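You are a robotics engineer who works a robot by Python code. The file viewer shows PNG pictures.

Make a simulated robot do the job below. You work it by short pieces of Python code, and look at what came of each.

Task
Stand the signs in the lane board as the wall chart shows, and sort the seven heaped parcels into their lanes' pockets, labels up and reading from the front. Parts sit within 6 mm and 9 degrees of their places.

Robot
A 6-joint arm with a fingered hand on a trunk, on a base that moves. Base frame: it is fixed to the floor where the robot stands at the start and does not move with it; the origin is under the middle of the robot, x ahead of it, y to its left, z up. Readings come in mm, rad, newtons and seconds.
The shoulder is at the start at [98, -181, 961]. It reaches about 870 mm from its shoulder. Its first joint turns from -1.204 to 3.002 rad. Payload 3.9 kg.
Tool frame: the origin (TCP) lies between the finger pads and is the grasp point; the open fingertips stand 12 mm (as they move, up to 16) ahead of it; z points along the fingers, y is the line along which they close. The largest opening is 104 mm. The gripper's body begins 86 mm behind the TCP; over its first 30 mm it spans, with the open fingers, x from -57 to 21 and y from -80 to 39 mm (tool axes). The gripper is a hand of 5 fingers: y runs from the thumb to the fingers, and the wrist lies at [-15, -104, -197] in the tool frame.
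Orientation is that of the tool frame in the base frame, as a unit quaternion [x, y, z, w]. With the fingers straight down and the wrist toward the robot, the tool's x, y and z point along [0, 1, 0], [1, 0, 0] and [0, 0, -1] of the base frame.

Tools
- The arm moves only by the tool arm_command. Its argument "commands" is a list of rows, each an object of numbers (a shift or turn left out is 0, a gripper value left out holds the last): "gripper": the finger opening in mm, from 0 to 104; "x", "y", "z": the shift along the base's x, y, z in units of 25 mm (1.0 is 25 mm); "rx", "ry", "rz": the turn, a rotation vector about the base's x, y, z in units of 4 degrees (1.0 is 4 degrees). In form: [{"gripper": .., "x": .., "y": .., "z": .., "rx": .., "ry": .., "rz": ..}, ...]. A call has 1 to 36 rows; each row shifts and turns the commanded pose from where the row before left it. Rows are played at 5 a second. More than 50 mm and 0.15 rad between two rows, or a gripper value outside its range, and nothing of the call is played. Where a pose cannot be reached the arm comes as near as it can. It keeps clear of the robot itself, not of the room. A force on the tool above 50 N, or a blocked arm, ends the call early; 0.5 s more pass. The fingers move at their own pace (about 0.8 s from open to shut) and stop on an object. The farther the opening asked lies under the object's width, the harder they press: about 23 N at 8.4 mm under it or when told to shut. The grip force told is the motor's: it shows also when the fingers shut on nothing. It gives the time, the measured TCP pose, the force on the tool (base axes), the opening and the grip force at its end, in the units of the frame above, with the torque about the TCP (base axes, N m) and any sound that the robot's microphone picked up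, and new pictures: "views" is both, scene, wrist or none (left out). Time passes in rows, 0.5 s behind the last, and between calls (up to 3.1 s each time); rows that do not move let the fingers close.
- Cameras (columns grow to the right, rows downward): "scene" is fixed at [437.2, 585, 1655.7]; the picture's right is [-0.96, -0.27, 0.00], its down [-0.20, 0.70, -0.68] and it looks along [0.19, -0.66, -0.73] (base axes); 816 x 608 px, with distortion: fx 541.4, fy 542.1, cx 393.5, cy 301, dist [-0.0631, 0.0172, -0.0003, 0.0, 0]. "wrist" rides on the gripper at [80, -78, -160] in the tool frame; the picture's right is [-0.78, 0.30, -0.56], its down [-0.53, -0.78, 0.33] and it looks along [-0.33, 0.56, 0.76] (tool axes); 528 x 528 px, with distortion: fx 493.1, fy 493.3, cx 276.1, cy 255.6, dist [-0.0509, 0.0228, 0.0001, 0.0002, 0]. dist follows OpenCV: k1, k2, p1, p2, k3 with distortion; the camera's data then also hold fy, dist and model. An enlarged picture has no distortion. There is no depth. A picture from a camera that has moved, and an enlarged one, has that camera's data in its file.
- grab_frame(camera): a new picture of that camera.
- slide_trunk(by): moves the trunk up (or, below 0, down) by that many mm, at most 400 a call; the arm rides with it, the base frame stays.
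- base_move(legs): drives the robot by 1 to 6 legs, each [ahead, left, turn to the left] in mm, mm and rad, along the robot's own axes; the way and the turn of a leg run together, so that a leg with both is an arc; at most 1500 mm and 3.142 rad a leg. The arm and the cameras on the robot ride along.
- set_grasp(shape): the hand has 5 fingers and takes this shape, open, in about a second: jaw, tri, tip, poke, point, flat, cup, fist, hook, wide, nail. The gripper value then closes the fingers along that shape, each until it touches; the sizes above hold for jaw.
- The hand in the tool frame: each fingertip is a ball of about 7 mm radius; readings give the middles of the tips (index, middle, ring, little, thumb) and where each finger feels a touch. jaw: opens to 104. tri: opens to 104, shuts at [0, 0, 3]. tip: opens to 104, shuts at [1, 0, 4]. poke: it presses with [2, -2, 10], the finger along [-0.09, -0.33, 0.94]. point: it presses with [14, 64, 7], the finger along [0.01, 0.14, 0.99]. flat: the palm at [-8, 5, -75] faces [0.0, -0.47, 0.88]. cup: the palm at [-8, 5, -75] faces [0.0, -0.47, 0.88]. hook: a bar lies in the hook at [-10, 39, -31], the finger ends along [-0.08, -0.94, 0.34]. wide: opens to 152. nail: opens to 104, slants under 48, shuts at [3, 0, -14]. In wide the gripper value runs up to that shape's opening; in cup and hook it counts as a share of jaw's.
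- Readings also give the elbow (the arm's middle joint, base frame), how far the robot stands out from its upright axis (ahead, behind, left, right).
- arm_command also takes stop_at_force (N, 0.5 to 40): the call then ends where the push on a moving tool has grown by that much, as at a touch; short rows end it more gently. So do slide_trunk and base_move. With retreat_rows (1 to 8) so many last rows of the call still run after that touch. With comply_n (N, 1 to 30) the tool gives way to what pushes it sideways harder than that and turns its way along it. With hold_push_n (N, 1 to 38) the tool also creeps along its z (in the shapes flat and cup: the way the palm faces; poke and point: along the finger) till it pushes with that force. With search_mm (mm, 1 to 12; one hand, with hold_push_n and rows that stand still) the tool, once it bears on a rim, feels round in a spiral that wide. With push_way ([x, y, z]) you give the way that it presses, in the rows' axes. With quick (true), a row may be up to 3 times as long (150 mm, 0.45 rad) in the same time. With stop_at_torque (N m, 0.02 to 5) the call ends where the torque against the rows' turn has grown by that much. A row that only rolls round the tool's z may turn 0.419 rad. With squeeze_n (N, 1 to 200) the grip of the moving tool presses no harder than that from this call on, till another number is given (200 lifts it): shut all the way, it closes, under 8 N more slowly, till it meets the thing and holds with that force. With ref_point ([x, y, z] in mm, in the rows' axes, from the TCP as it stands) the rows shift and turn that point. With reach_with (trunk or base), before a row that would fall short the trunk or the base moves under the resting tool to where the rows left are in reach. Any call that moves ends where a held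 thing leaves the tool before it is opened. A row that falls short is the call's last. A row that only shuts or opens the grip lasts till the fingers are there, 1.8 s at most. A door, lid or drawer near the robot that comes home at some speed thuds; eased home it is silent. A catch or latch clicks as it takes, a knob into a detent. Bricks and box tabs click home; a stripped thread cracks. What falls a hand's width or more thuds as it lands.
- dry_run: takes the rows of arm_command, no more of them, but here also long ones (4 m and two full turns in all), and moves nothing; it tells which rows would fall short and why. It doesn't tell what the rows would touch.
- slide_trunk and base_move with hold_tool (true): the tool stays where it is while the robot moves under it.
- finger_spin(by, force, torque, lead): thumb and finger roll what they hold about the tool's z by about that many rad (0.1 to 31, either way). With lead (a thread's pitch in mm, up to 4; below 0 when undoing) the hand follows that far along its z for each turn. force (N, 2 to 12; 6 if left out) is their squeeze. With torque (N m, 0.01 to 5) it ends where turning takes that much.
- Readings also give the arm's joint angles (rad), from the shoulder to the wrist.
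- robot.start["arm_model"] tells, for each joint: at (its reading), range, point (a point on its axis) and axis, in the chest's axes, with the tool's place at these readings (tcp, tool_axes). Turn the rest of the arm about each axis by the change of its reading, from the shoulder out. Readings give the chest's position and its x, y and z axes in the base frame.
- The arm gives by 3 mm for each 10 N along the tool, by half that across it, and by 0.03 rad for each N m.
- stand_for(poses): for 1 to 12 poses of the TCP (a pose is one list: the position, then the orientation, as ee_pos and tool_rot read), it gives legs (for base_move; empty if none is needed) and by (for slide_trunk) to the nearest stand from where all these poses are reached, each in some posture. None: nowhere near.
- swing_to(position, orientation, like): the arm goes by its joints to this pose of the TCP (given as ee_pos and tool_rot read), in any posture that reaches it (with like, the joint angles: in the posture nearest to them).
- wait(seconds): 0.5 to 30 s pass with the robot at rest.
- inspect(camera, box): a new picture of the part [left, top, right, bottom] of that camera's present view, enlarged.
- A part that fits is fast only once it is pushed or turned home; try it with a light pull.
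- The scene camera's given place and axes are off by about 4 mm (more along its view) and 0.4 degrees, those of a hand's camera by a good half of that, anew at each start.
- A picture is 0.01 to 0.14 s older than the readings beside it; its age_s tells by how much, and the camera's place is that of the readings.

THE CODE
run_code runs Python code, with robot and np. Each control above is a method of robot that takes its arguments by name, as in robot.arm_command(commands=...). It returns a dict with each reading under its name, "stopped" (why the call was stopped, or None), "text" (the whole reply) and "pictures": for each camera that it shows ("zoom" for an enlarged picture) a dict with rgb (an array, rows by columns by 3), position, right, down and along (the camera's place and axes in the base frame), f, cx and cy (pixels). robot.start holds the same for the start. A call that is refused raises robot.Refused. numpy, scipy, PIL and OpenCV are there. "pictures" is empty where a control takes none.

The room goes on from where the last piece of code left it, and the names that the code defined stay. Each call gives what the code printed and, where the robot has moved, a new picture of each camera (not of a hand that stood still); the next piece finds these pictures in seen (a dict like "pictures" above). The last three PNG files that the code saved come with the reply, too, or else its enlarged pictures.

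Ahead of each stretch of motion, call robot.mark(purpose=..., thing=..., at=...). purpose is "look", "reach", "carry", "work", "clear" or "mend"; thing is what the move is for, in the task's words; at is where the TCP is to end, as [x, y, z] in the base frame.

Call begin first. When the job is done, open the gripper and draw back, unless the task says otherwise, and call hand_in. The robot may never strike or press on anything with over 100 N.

Request:
begin()

```text
The code runs in /workdir/runs/start0.
t: 0.0
ee_pos: [217.4, -303.7, 1049.6]
tool_rot: [0.707, 0.707, 0.0, -0.001]
wrist_force: [0.5, -1.1, -0.7]
moment: [0.0, -0.02, -0.01]
width: 103.6
finger_force: 0.0
shape: jaw
fingertips: [[6.0, 58.7, 2.2], [-11.2, 59.6, 4.3], [-27.7, 58.6, 0.1], [-43.4, 58.1, -18.5], [0.4, -59.3, 1.9]]
joint angles: [1.573, 1.911, 0.0, 2.122, -0.986, 1.901, -2.595]
elbow: [0.8, -490.4, 1029.2]
trunk travel left (down, up): [-93.0, 364.0]
robot x, y, heading: [-0.9, 2.7, -0.002]
stands out: [294.0, 284.0, 284.0, 574.0]
chest position: [61.6, -3.7, 973.4]
chest axes: [[0.9412, 0.0012, -0.3378], [0.0, 1.0, 0.0036], [0.3378, -0.0034, 0.9412]]
at 0 s; pictures: scene, wrist
```

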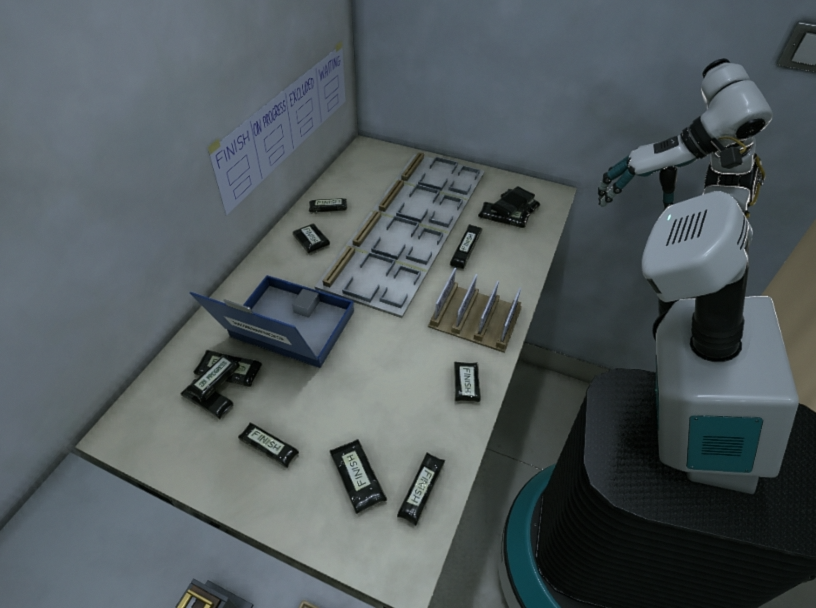

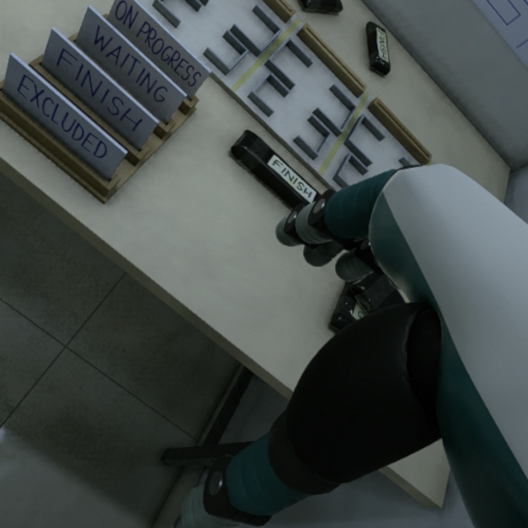

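```python
import numpy as np, cv2, json
from PIL import Image
print(robot.start.keys())
print(robot.start['text'])
print(robot.start['arm_model'])
for k,v in robot.start['pictures'].items():
    print(k,{a:(b if a!='rgb' else b.shape) for a,b in v.items()})
z=robot.inspect(camera='scene',box=[200,30,400,230])
print(z.keys()); print(z['text'])
z=robot.inspect(camera='scene',box=[300,130,500,330])
z=robot.inspect(camera='scene',box=[440,160,560,280])
```

```text
dict_keys(['stopped', 'text', 't', 'ee_pos', 'tool_rot', 'wrist_force', 'moment', 'width', 'finger_force', 'shape', 'fingertips', 'joint angles', 'elbow', 'trunk travel left (down, up)', 'robot x, y, heading', 'stands out', 'chest position', 'chest axes', 'pictures', 'arm_model'])
t: 0.0
ee_pos: [217.4, -303.7, 1049.6]
tool_rot: [0.707, 0.707, 0.0, -0.001]
wrist_force: [0.5, -1.1, -0.7]
moment: [0.0, -0.02, -0.01]
width: 103.6
finger_force: 0.0
shape: jaw
fingertips: [[6.0, 58.7, 2.2], [-11.2, 59.6, 4.3], [-27.7, 58.6, 0.1], [-43.4, 58.1, -18.5], [0.4, -59.3, 1.9]]
joint angles: [1.573, 1.911, 0.0, 2.122, -0.986, 1.901, -2.595]
elbow: [0.8, -490.4, 1029.2]
trunk travel left (down, up): [-93.0, 364.0]
robot x, y, heading: [-0.9, 2.7, -0.002]
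stands out: [294.0, 284.0, 284.0, 574.0]
chest position: [61.6, -3.7, 973.4]
chest axes: [[0.9412, 0.0012, -0.3378], [0.0, 1.0, 0.0036], [0.3378, -0.0034, 0.9412]]
{'at': [1.57202, 1.91044, 0.0, 2.12284, -0.98559, 1.89997, -2.59478], 'range': [[-1.15192, 2.96706], [-0.40143, 2.56563], [0.0, 0.0], [0.03491, 2.51327], [-2.86234, 2.86234], [-2.00713, 2.00713], [-3.00197, 3.00197]], 'point': [[38.4, -108.1, 1.1], [38.4, -177.8, 1.3], [5.2, -271.4, 1.6], [-72.4, -489.6, 32.0], [-64.1, -465.3, 130.2], [-45.8, -310.3, 278.2], [0.2, -310.6, 248.1]], 'axis': [[-0.0012, -1.0, 0.0034], [0.0024, -0.0034, -1.0], [0.0, 0.0, 0.0], [-0.9425, 0.3343, -0.0034], [0.1733, 0.4971, 0.8502], [-0.2823, 0.8521, -0.4407], [0.8369, -0.0058, -0.5474]], 'slides': [False, False, False, False, False, False, False], 'tcp': [119.3, -296.7, 127.9], 'tool_axes': [[0.0027, 1.0, -0.0065], [0.9408, -0.0004, 0.3389], [0.3389, -0.007, -0.9408]]}
scene {'position': array([ 437.2,  585. , 1655.7]), 'right': array([-0.9625, -0.2711,  0.    ]), 'down': array([-0.198 ,  0.703 , -0.6831]), 'along': array([ 0.1852, -0.6575, -0.7303]), 'f': 541.4, 'cx': 393.5, 'cy': 301.0, 'fy': 542.1, 'dist': array([-0.0631,  0.0172, -0.0003,  0.    ,  0.    ]), 'model': 'radial', 'age_s': 0.03, 'rgb': (608, 816, 3)}
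wrist {'position': array([ 139.3, -224.3, 1209.3]), 'right': array([ 0.2967, -0.7758,  0.5568]), 'down': array([-0.7775, -0.5348, -0.3309]), 'along': array([ 0.5545, -0.3348, -0.7619]), 'f': 493.1, 'cx': 276.1, 'cy': 255.6, 'fy': 493.3, 'dist': array([-0.0509,  0.0228,  0.0001,  0.0002,  0.    ]), 'model': 'radial', 'age_s': 0.038, 'rgb': (528, 528, 3)}
dict_keys(['stopped', 'text', '2.94 times; it has an f, cx and cy of its own', 'pictures'])
2.94 times; it has an f, cx and cy of its own
at 0 s; pictures: 002_zoom.png, 003_zoom.png, 004_zoom.png
```

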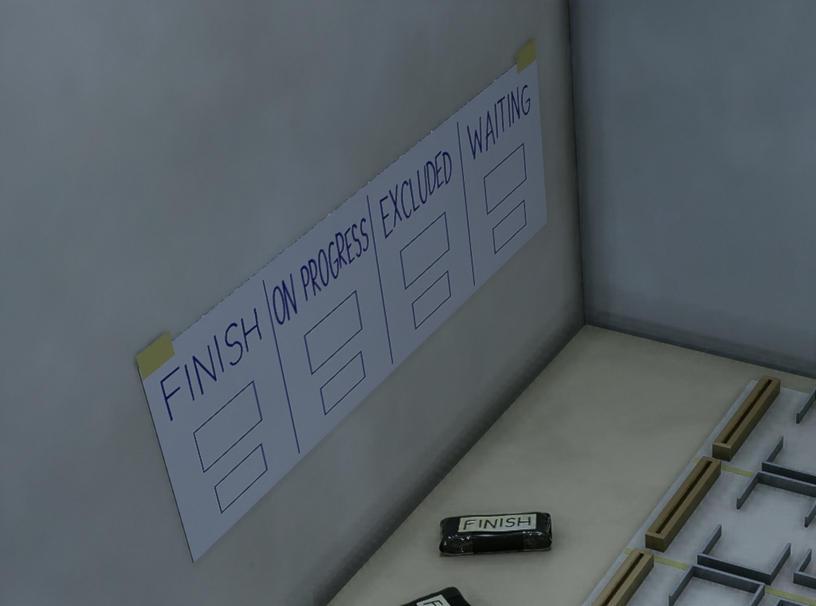

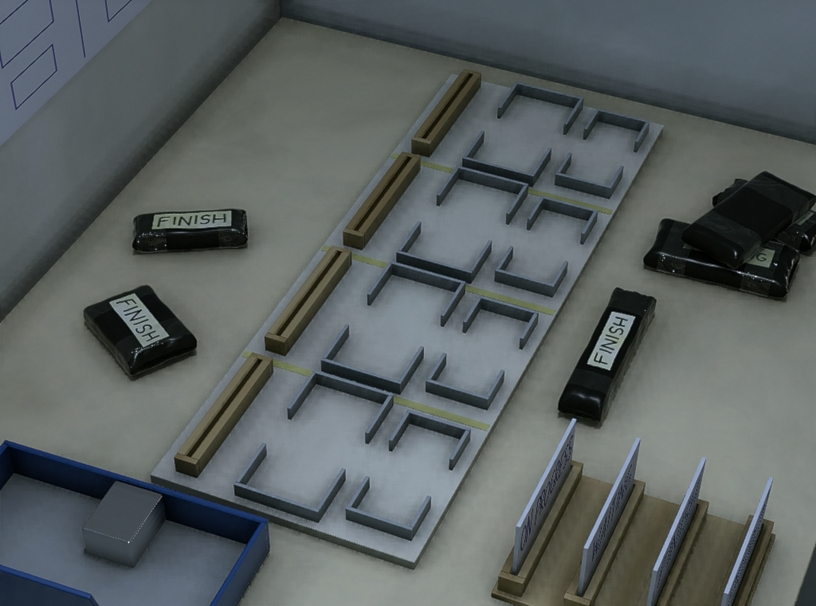

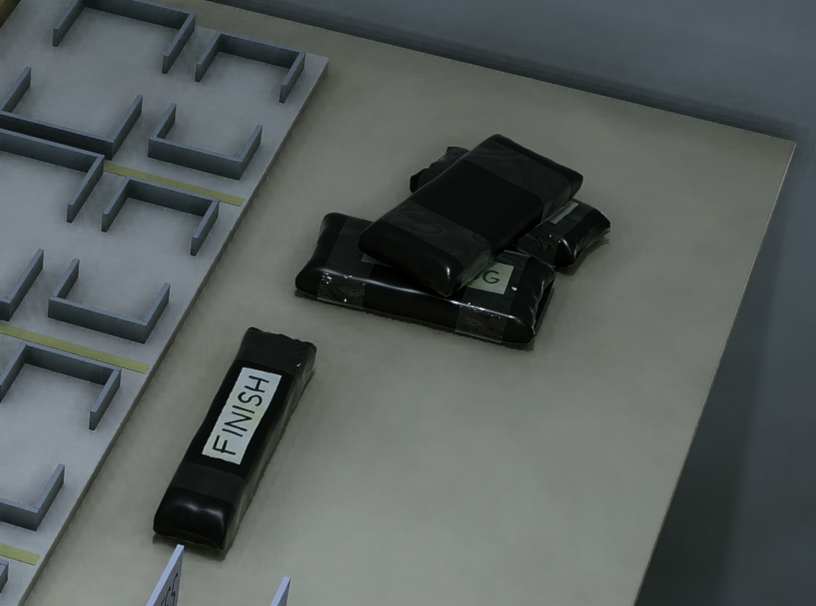

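```python
z=robot.inspect(camera='scene',box=[170,330,310,470])
z=robot.inspect(camera='scene',box=[300,340,500,540])
z=robot.inspect(camera='scene',box=[180,250,370,390])
print({a:(b if a!='rgb' else b.shape) for a,b in z['pictures']['zoom'].items()})
```

```text
{'position': array([ 437.2,  585. , 1655.7]), 'right': array([-0.9625, -0.2711,  0.    ]), 'down': array([-0.198 ,  0.703 , -0.6831]), 'along': array([ 0.1852, -0.6575, -0.7303]), 'f': 2295.6, 'cx': 915.4, 'cy': 221.1, 'age_s': 0.03, 'rgb': (606, 816, 3)}
at 0 s; pictures: 005_zoom.png, 006_zoom.png, 007_zoom.png
```

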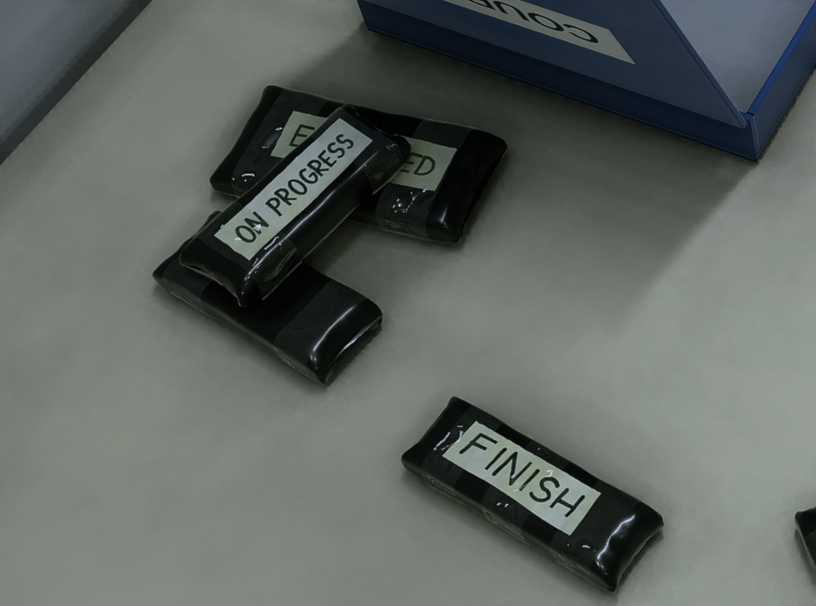

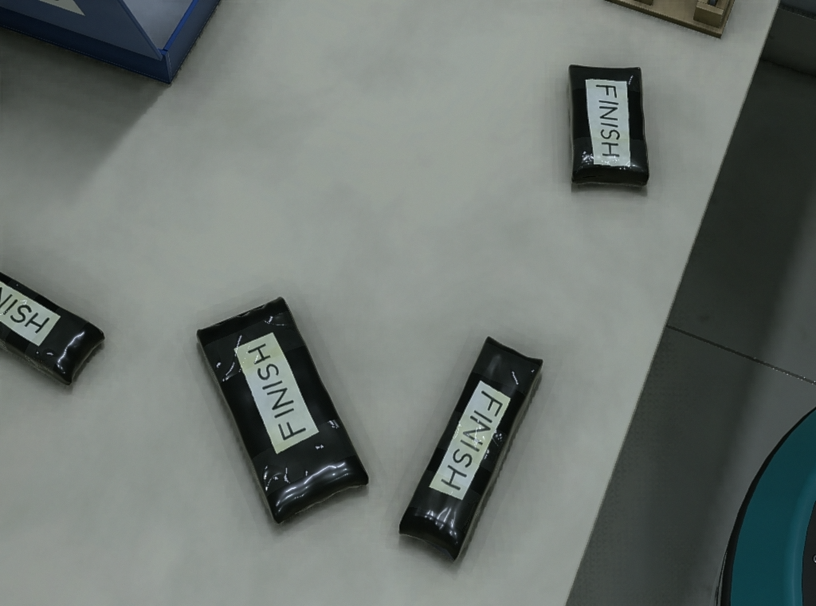

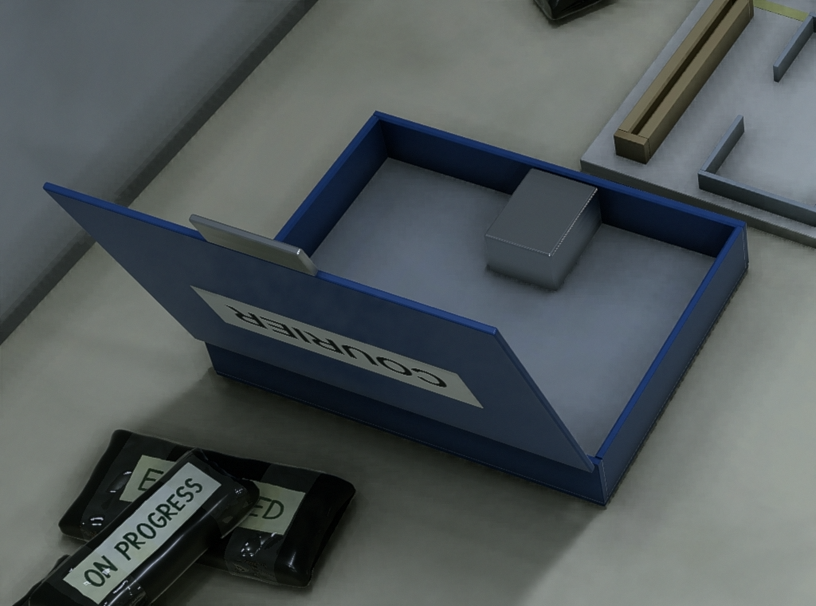

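```python
z=robot.inspect(camera='wrist',box=[0,0,240,240])
z=robot.inspect(camera='wrist',box=[200,0,460,260])
z=robot.inspect(camera='scene',box=[415,255,535,365])
```

```text
at 0 s; pictures: 008_zoom.png, 009_zoom.png, 010_zoom.png
```

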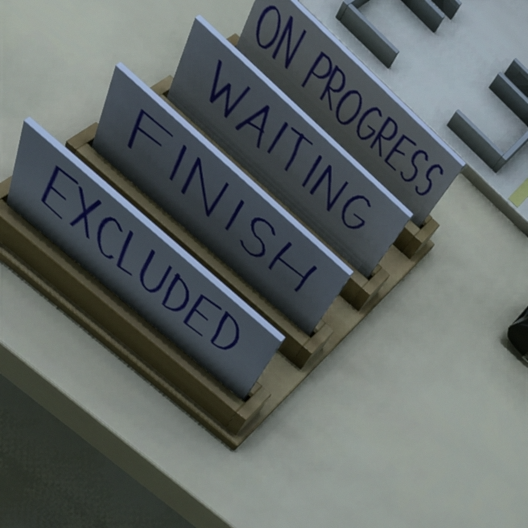

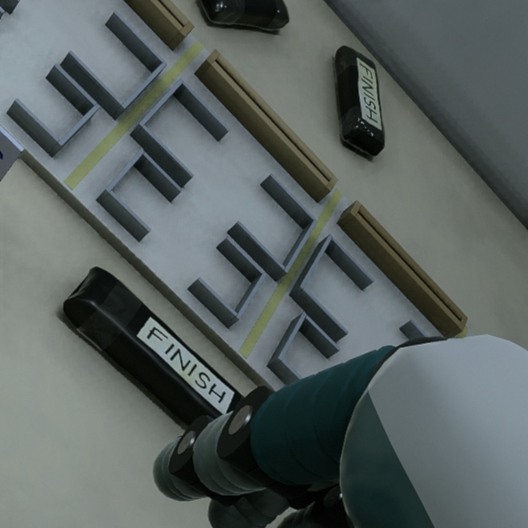

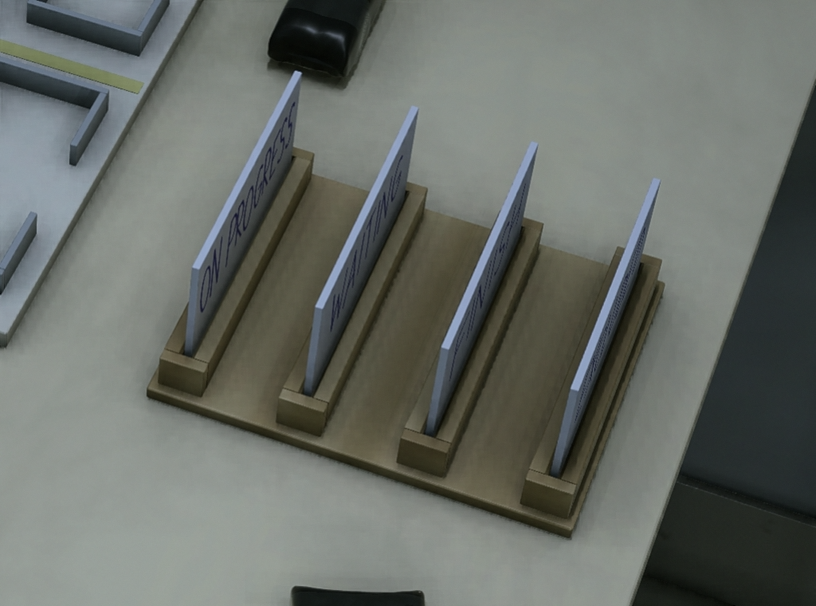

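```python
from scipy.spatial.transform import Rotation as Rot
from scipy.optimize import least_squares
np.set_printoptions(precision=1,suppress=True,linewidth=160)
def camK(c):
    K=np.array([[c['f'],0,c['cx']],[0,c.get('fy',c['f']),c['cy']],[0,0,1.]])
    d=np.array(c.get('dist',np.zeros(5)),float)
    R=np.array([c['right'],c['down'],c['along']],float)
    U,_,Vt=np.linalg.svd(R); R=U@Vt
    return K,d,R,np.array(c['position'],float)
def ray(c,uv):
    K,d,R,p=camK(c)
    n=cv2.undistortPoints(np.array(uv,float).reshape(-1,1,2),K,d).reshape(-1,2)
    v=np.c_[n,np.ones(len(n))]@R
    return p,v/np.linalg.norm(v,axis=1,keepdims=True)
def onz(c,uv,z):
    p,v=ray(c,uv); P=p+v*((z-p[2])/v[:,2])[:,None]
    return P if np.ndim(uv)>1 else P[0]
def proj(c,P):
    K,d,R,p=camK(c); P=np.array(P,float); Q=(P.reshape(-1,3)-p)@R.T
    x=Q[:,0]/Q[:,2]; y=Q[:,1]/Q[:,2]; r2=x*x+y*y
    k=1+d[0]*r2+d[1]*r2*r2+d[4]*r2**3
    xd=x*k+2*d[2]*x*y+d[3]*(r2+2*x*x); yd=y*k+d[2]*(r2+2*y*y)+2*d[3]*x*y
    o=np.c_[K[0,0]*xd+K[0,2],K[1,1]*yd+K[1,2]]
    return o if P.ndim>1 else o[0]
def tri(*obs):
    A=np.zeros((3,3)); b=np.zeros(3); L=[]
    for c,uv in obs:
        p,v=ray(c,uv); v=v[0]; M=np.eye(3)-np.outer(v,v); A+=M; b+=M@p; L.append((M,p))
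    X=np.linalg.solve(A,b)
    return X,[round(float(np.linalg.norm(M@(X-p))),1) for M,p in L]
S0=robot.start['pictures']['scene']; W0=robot.start['pictures']['wrist']
zs=robot.inspect(camera='scene',box=[415,255,535,365])['pictures']['zoom']
zw=robot.inspect(camera='wrist',box=[0,0,240,240])['pictures']['zoom']
pairs={'EXC top -y':((657,180),(285,337)),'EXC top +y':((574,389),(27,118)),'FIN top -y':((535,143),(353,271)),'FIN top+y':((445,347),(119,64)),
'WAI -y':((415,107),(412,213)),'WAI +y':((319,306),(198,16)),'ONP -y':((298,72),(465,165)),'rack corner':((664,284),(236,444))}
for k,(a,b) in pairs.items(): print(k,*tri((zs,a),(zw,b)))
```

```text
EXC top -y [ 393.4 -221.9  870.3] [5.9, 5.9]
EXC top +y [ 408.4 -111.9  870.6] [6.5, 6.5]
FIN top -y [ 439.8 -228.6  870.2] [5.9, 5.9]
FIN top+y [ 454.8 -118.9  870.1] [6.5, 6.5]
WAI -y [ 486.4 -235.2  870.1] [6.1, 6.1]
WAI +y [ 501.3 -125.6  870.1] [6.6, 6.6]
ONP -y [ 533.  -242.9  868.8] [6.3, 6.3]
rack corner [ 380.1 -229.7  808.4] [6.9, 6.9]
at 0 s; pictures: 011_zoom.png, 012_zoom.png
```

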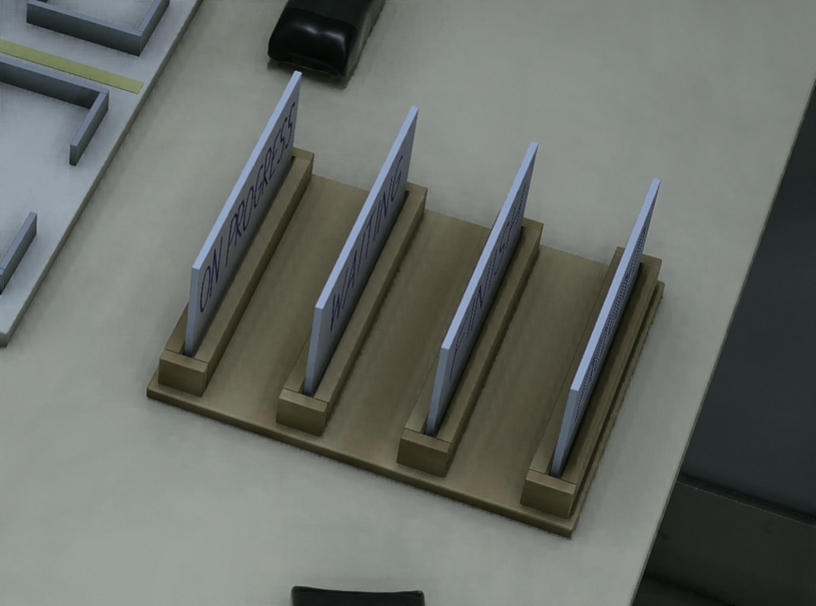

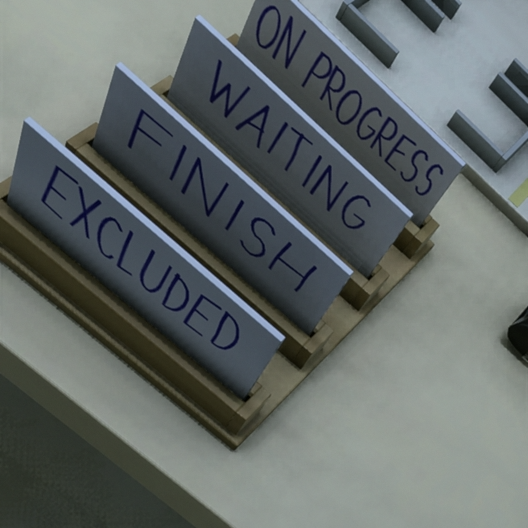

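```python
def tiles(x0,y0,x1,y1,w=136,h=101):
    T=[]
    for top in np.arange(y0,y1,h-12):
        for left in np.arange(x0,x1,w-12):
            l=min(int(left),816-w); t=min(int(top),608-h)
            T.append(robot.inspect(camera='scene',box=[l,t,l+w,t+h])['pictures']['zoom'])
    return T
def ortho(cams,z,xr,yr,s=2.0,gain=1.0,grid=50):
    # picture: up=+x, left=+y
    xs=np.arange(xr[1],xr[0],-1/s); ys=np.arange(yr[1],yr[0],-1/s)
    X,Y=np.meshgrid(xs,ys,indexing='ij'); P=np.c_[X.ravel(),Y.ravel(),np.full(X.size,z)]
    out=np.zeros(X.shape+(3,),np.uint8); best=np.full(X.shape,0.5)
    for c in cams:
        uv=proj(c,P).astype(np.float32); H,W=c['rgb'].shape[:2]
        u=uv[:,0].reshape(X.shape); v=uv[:,1].reshape(X.shape)
        m=np.minimum(np.minimum(u,W-1-u),np.minimum(v,H-1-v))
        K,d,R,p=camK(c); dep=((P-p)@R[2]).reshape(X.shape); m[dep<10]=-1
        if m.max()<=0: continue
        im=cv2.remap(c['rgb'],u,v,cv2.INTER_CUBIC); k=m>best; out[k]=im[k]; best[k]=m[k]
    out=np.clip(255*(out/255.)**(1/gain),0,255).astype(np.uint8)
    if grid:
        for x in np.arange(np.ceil(xr[0]/grid)*grid,xr[1],grid):
            r=int(round((xr[1]-x)*s)); cv2.line(out,(0,r),(8,r),(255,255,0),1); cv2.putText(out,str(int(x)),(10,r+4),0,0.4,(255,255,0),1)
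            for y in np.arange(np.ceil(yr[0]/grid)*grid,yr[1],grid):
                q=int(round((yr[1]-y)*s)); cv2.circle(out,(q,r),1,(255,0,0),-1)
        for y in np.arange(np.ceil(yr[0]/grid)*grid,yr[1],grid):
            q=int(round((yr[1]-y)*s)); cv2.line(out,(q,0),(q,8),(255,255,0),1); cv2.putText(out,str(int(y)),(q-14,20),0,0.4,(255,255,0),1)
    return out
def save(im,n): Image.fromarray(im).save(n)
T0=tiles(70,120,590,600)
print(len(T0))
save(ortho(T0,815,(330,1000),(-750,450),s=1.3,gain=1.4),'o_all.png')
```

```text
30
at 0 s; pictures: o_all.png
```

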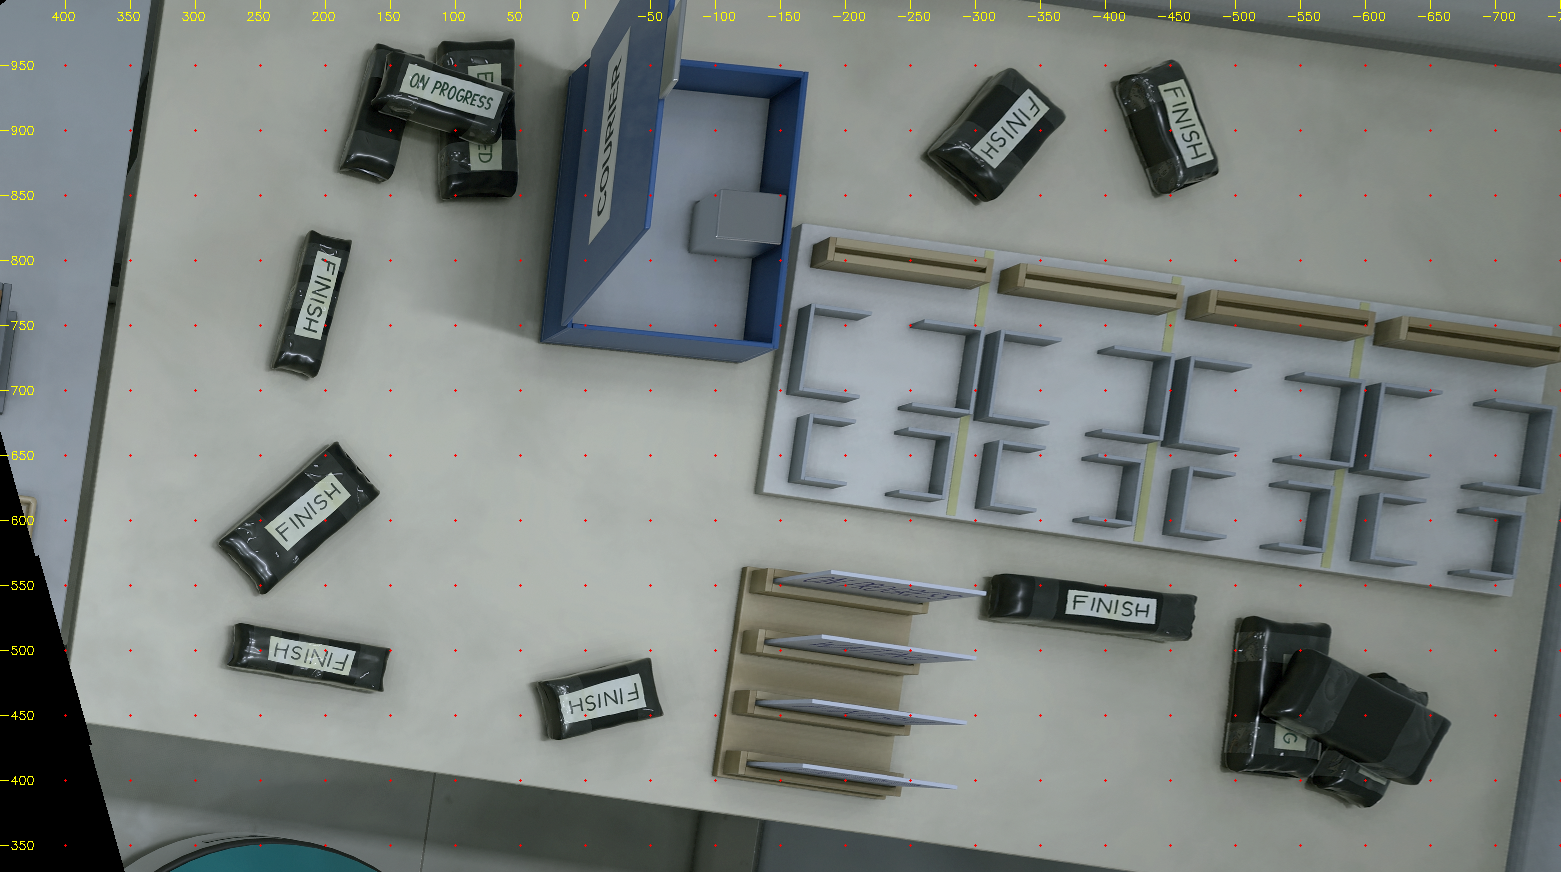

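```python
save(ortho(T0,818,(690,1000),(20,280),s=3.5,gain=1.8),'o_B.png')
save(ortho(T0,818,(420,680),(-80,300),s=3.5,gain=1.8),'o_S.png')
save(ortho(T0,818,(360,600),(-700,-290),s=3.5,gain=1.8),'o_A.png')
```

```text
at 0 s; pictures: o_B.png, o_S.png, o_A.png
```

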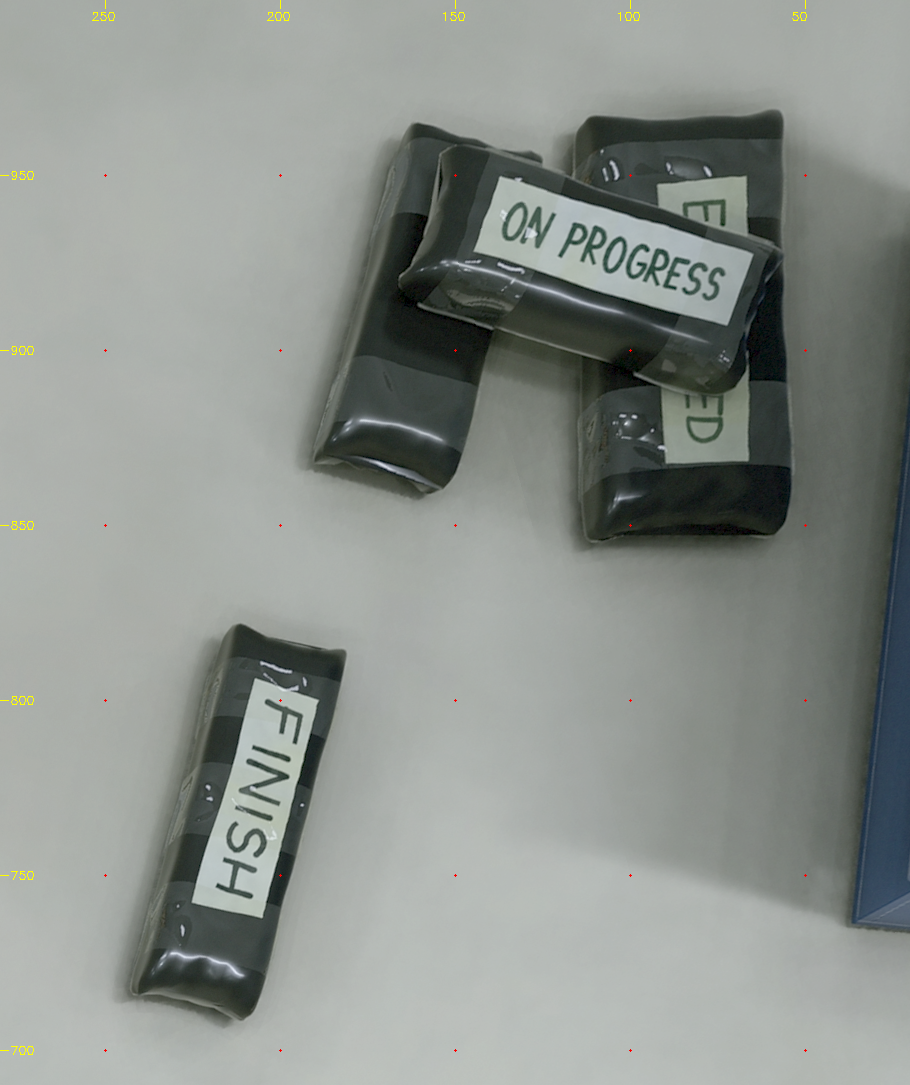

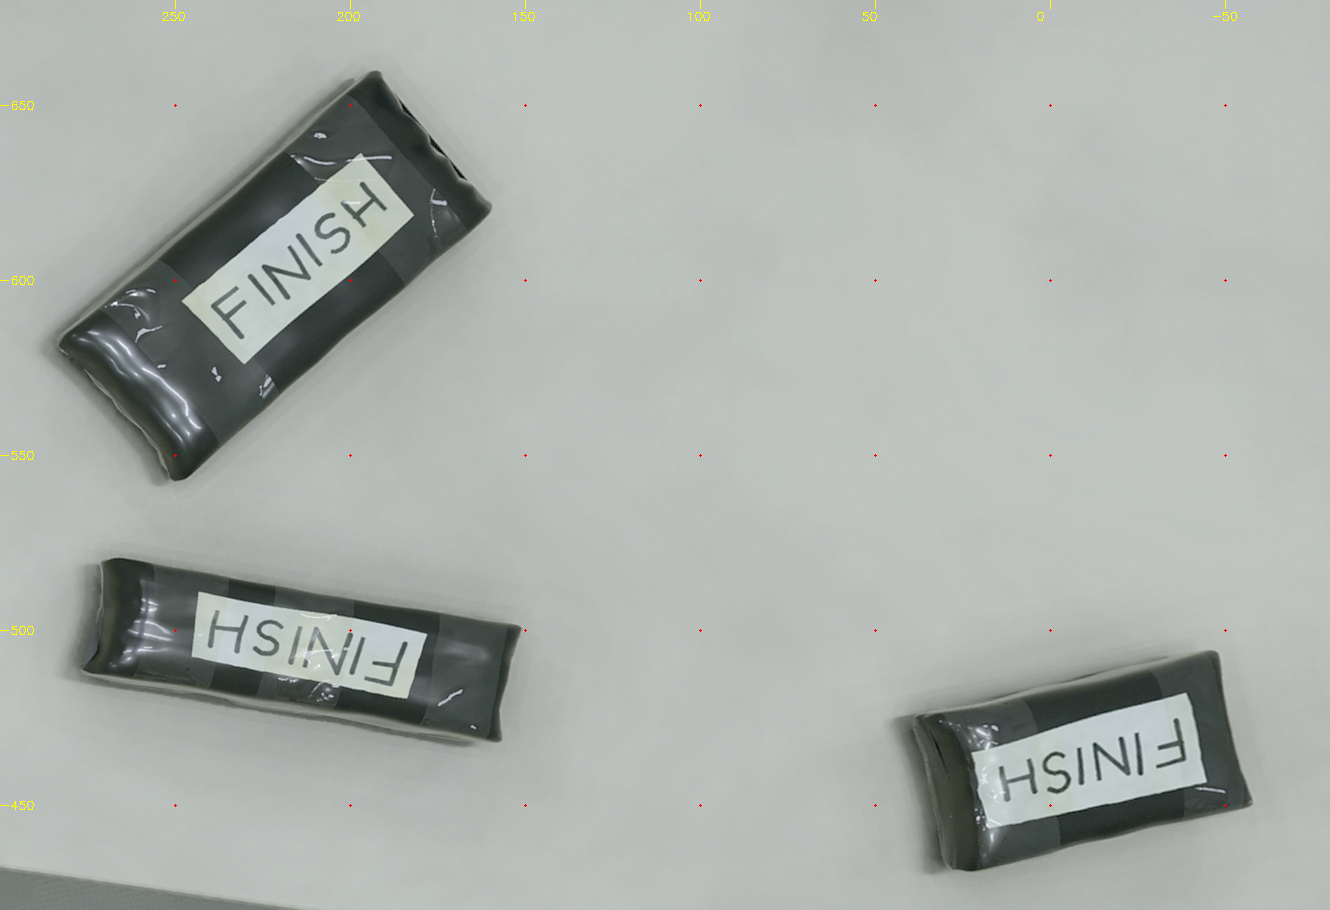

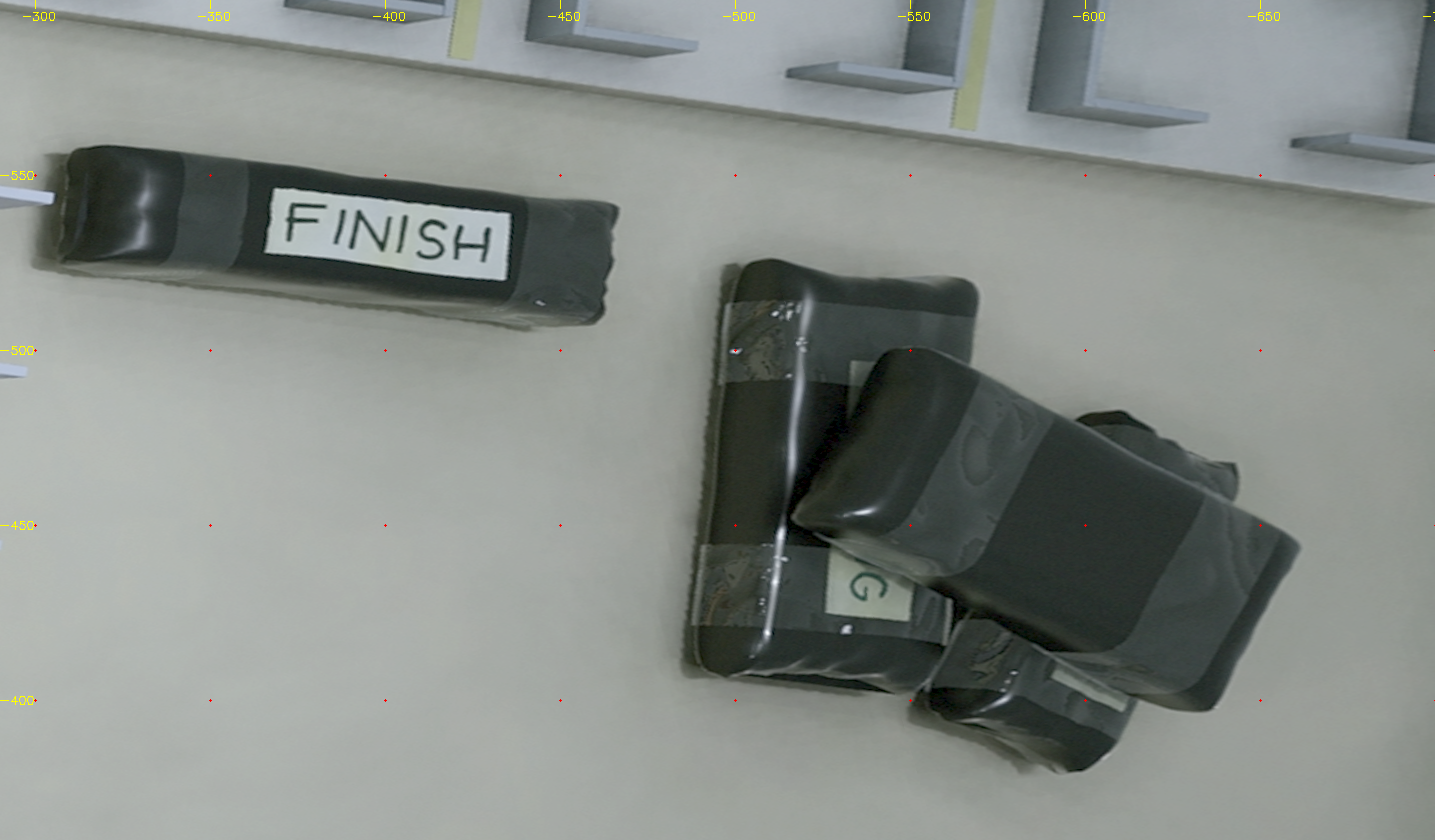

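```python
cent={'onp':(930,105,840),'exc':(880,80,820),'s1':(900,-330,820),'s2':(905,-455,820),'s3':(533,-400,820),'s4':(462,-12,820),'s5':(607,215,820),'s6':(496,212,820),'s7':(772,207,820),'wai':(435,-538,820)}
ims=[]
for k,p in cent.items():
    im=ortho(T0,818,(p[0]-75,p[0]+75),(p[1]-75,p[1]+75),s=2.6,gain=1.0,grid=0)
    g=im.astype(float); 
    im=np.clip(g*1.7,0,255).astype(np.uint8); cv2.putText(im,k,(5,20),0,0.7,(255,0,0),2); ims.append(im[:390,:390])
ims+= [np.zeros_like(ims[0])]*2
save(np.vstack([np.hstack(ims[i:i+4]) for i in (0,4,8)]),'cmp.png')
```

```text
at 0 s; pictures: cmp.png
```

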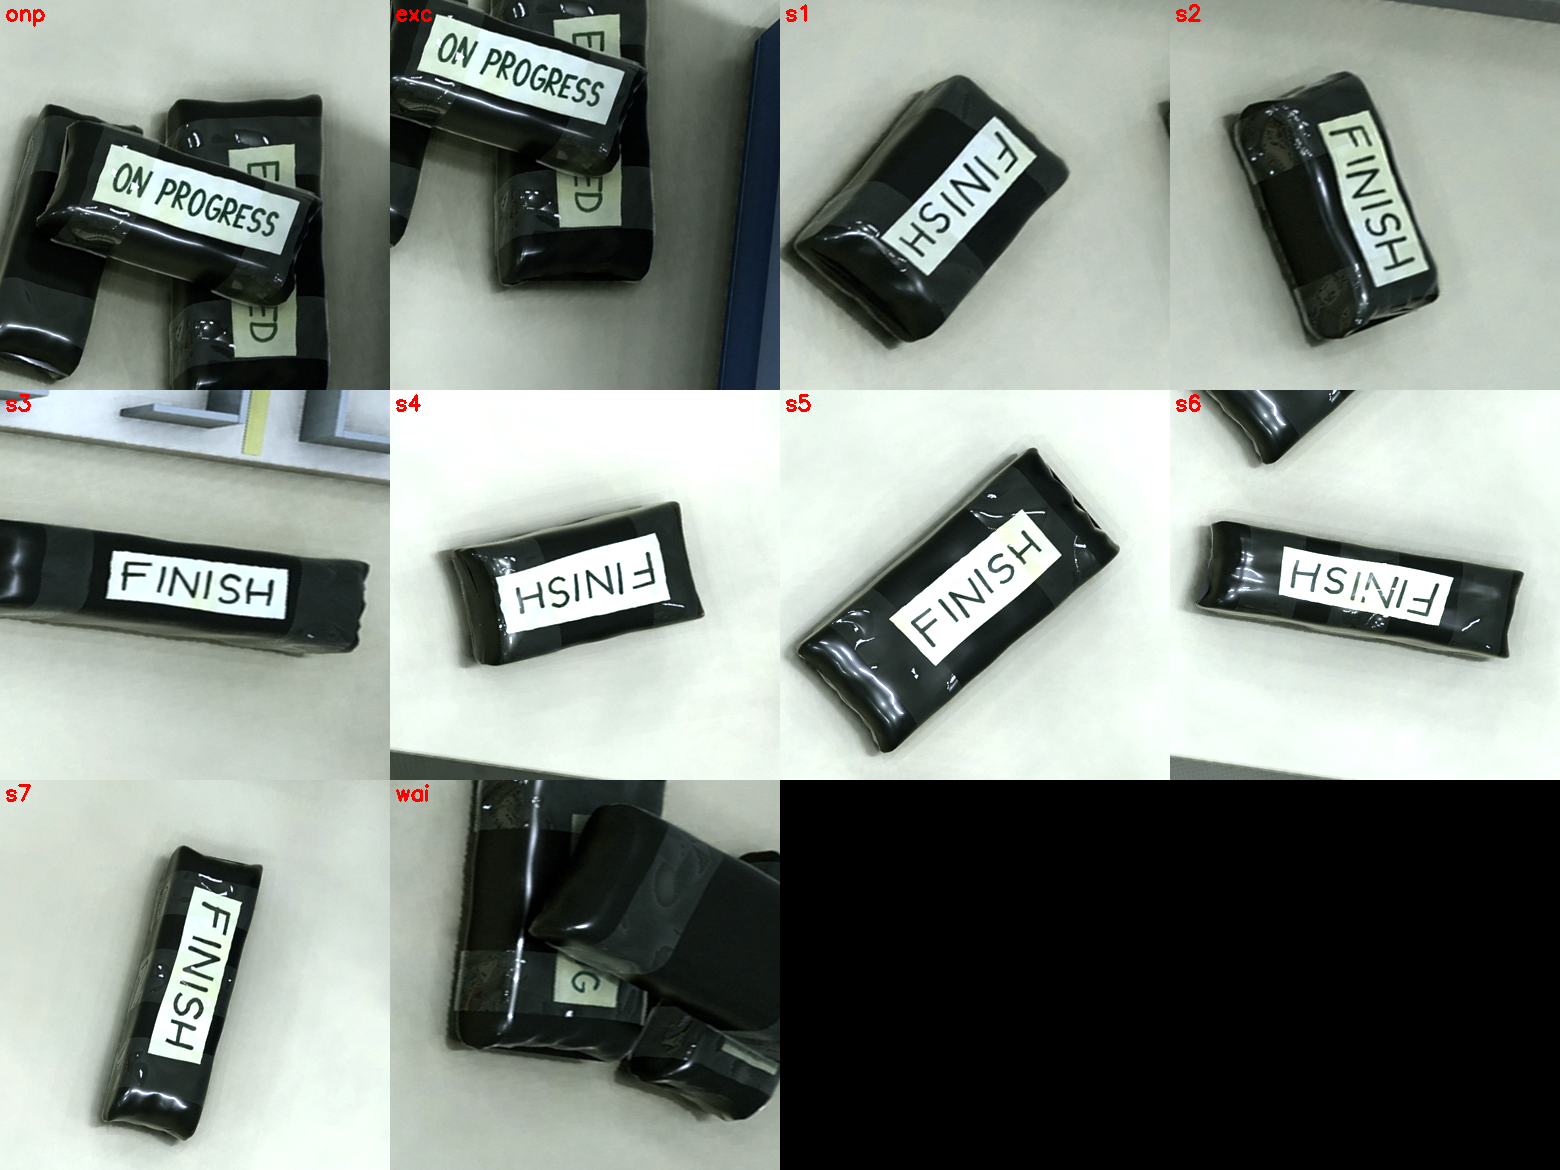

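```python
def zoom(cam,box): return robot.inspect(camera=cam,box=[int(b) for b in box])['pictures']['zoom']
def up(c,s=2,gain=1.4,crop=None,step=50):
    im=c['rgb']; x0=y0=0
    if crop: x0,y0,x1,y1=crop; im=im[y0:y1,x0:x1]
    im=cv2.resize(im,None,fx=s,fy=s,interpolation=cv2.INTER_CUBIC)
    im=np.clip(255*(im/255.)**(1/gain),0,255).astype(np.uint8)
    if step:
        for u in range((x0//step+1)*step,x0+im.shape[1]//s,step):
            q=int((u-x0+.5)*s); cv2.line(im,(q,0),(q,8),(255,255,0),1); cv2.putText(im,str(u),(q-12,20),0,0.4,(255,255,0),1)
        for v in range((y0//step+1)*step,y0+im.shape[0]//s,step):
            q=int((v-y0+.5)*s); cv2.line(im,(0,q),(8,q),(255,255,0),1); cv2.putText(im,str(v),(10,q+4),0,0.4,(255,255,0),1)
    return im
zb1=zoom('scene',[305,225,441,326]); zb2=zoom('scene',[365,140,501,241])
save(up(zb1,2,step=0),'a.png'); save(up(zb2,2,step=0),'b.png')
zw2=zoom('wrist',[220,0,440,220]); save(up(zw2,2,step=0),'c.png')
```

```text
at 0 s; pictures: a.png, b.png, c.png
```

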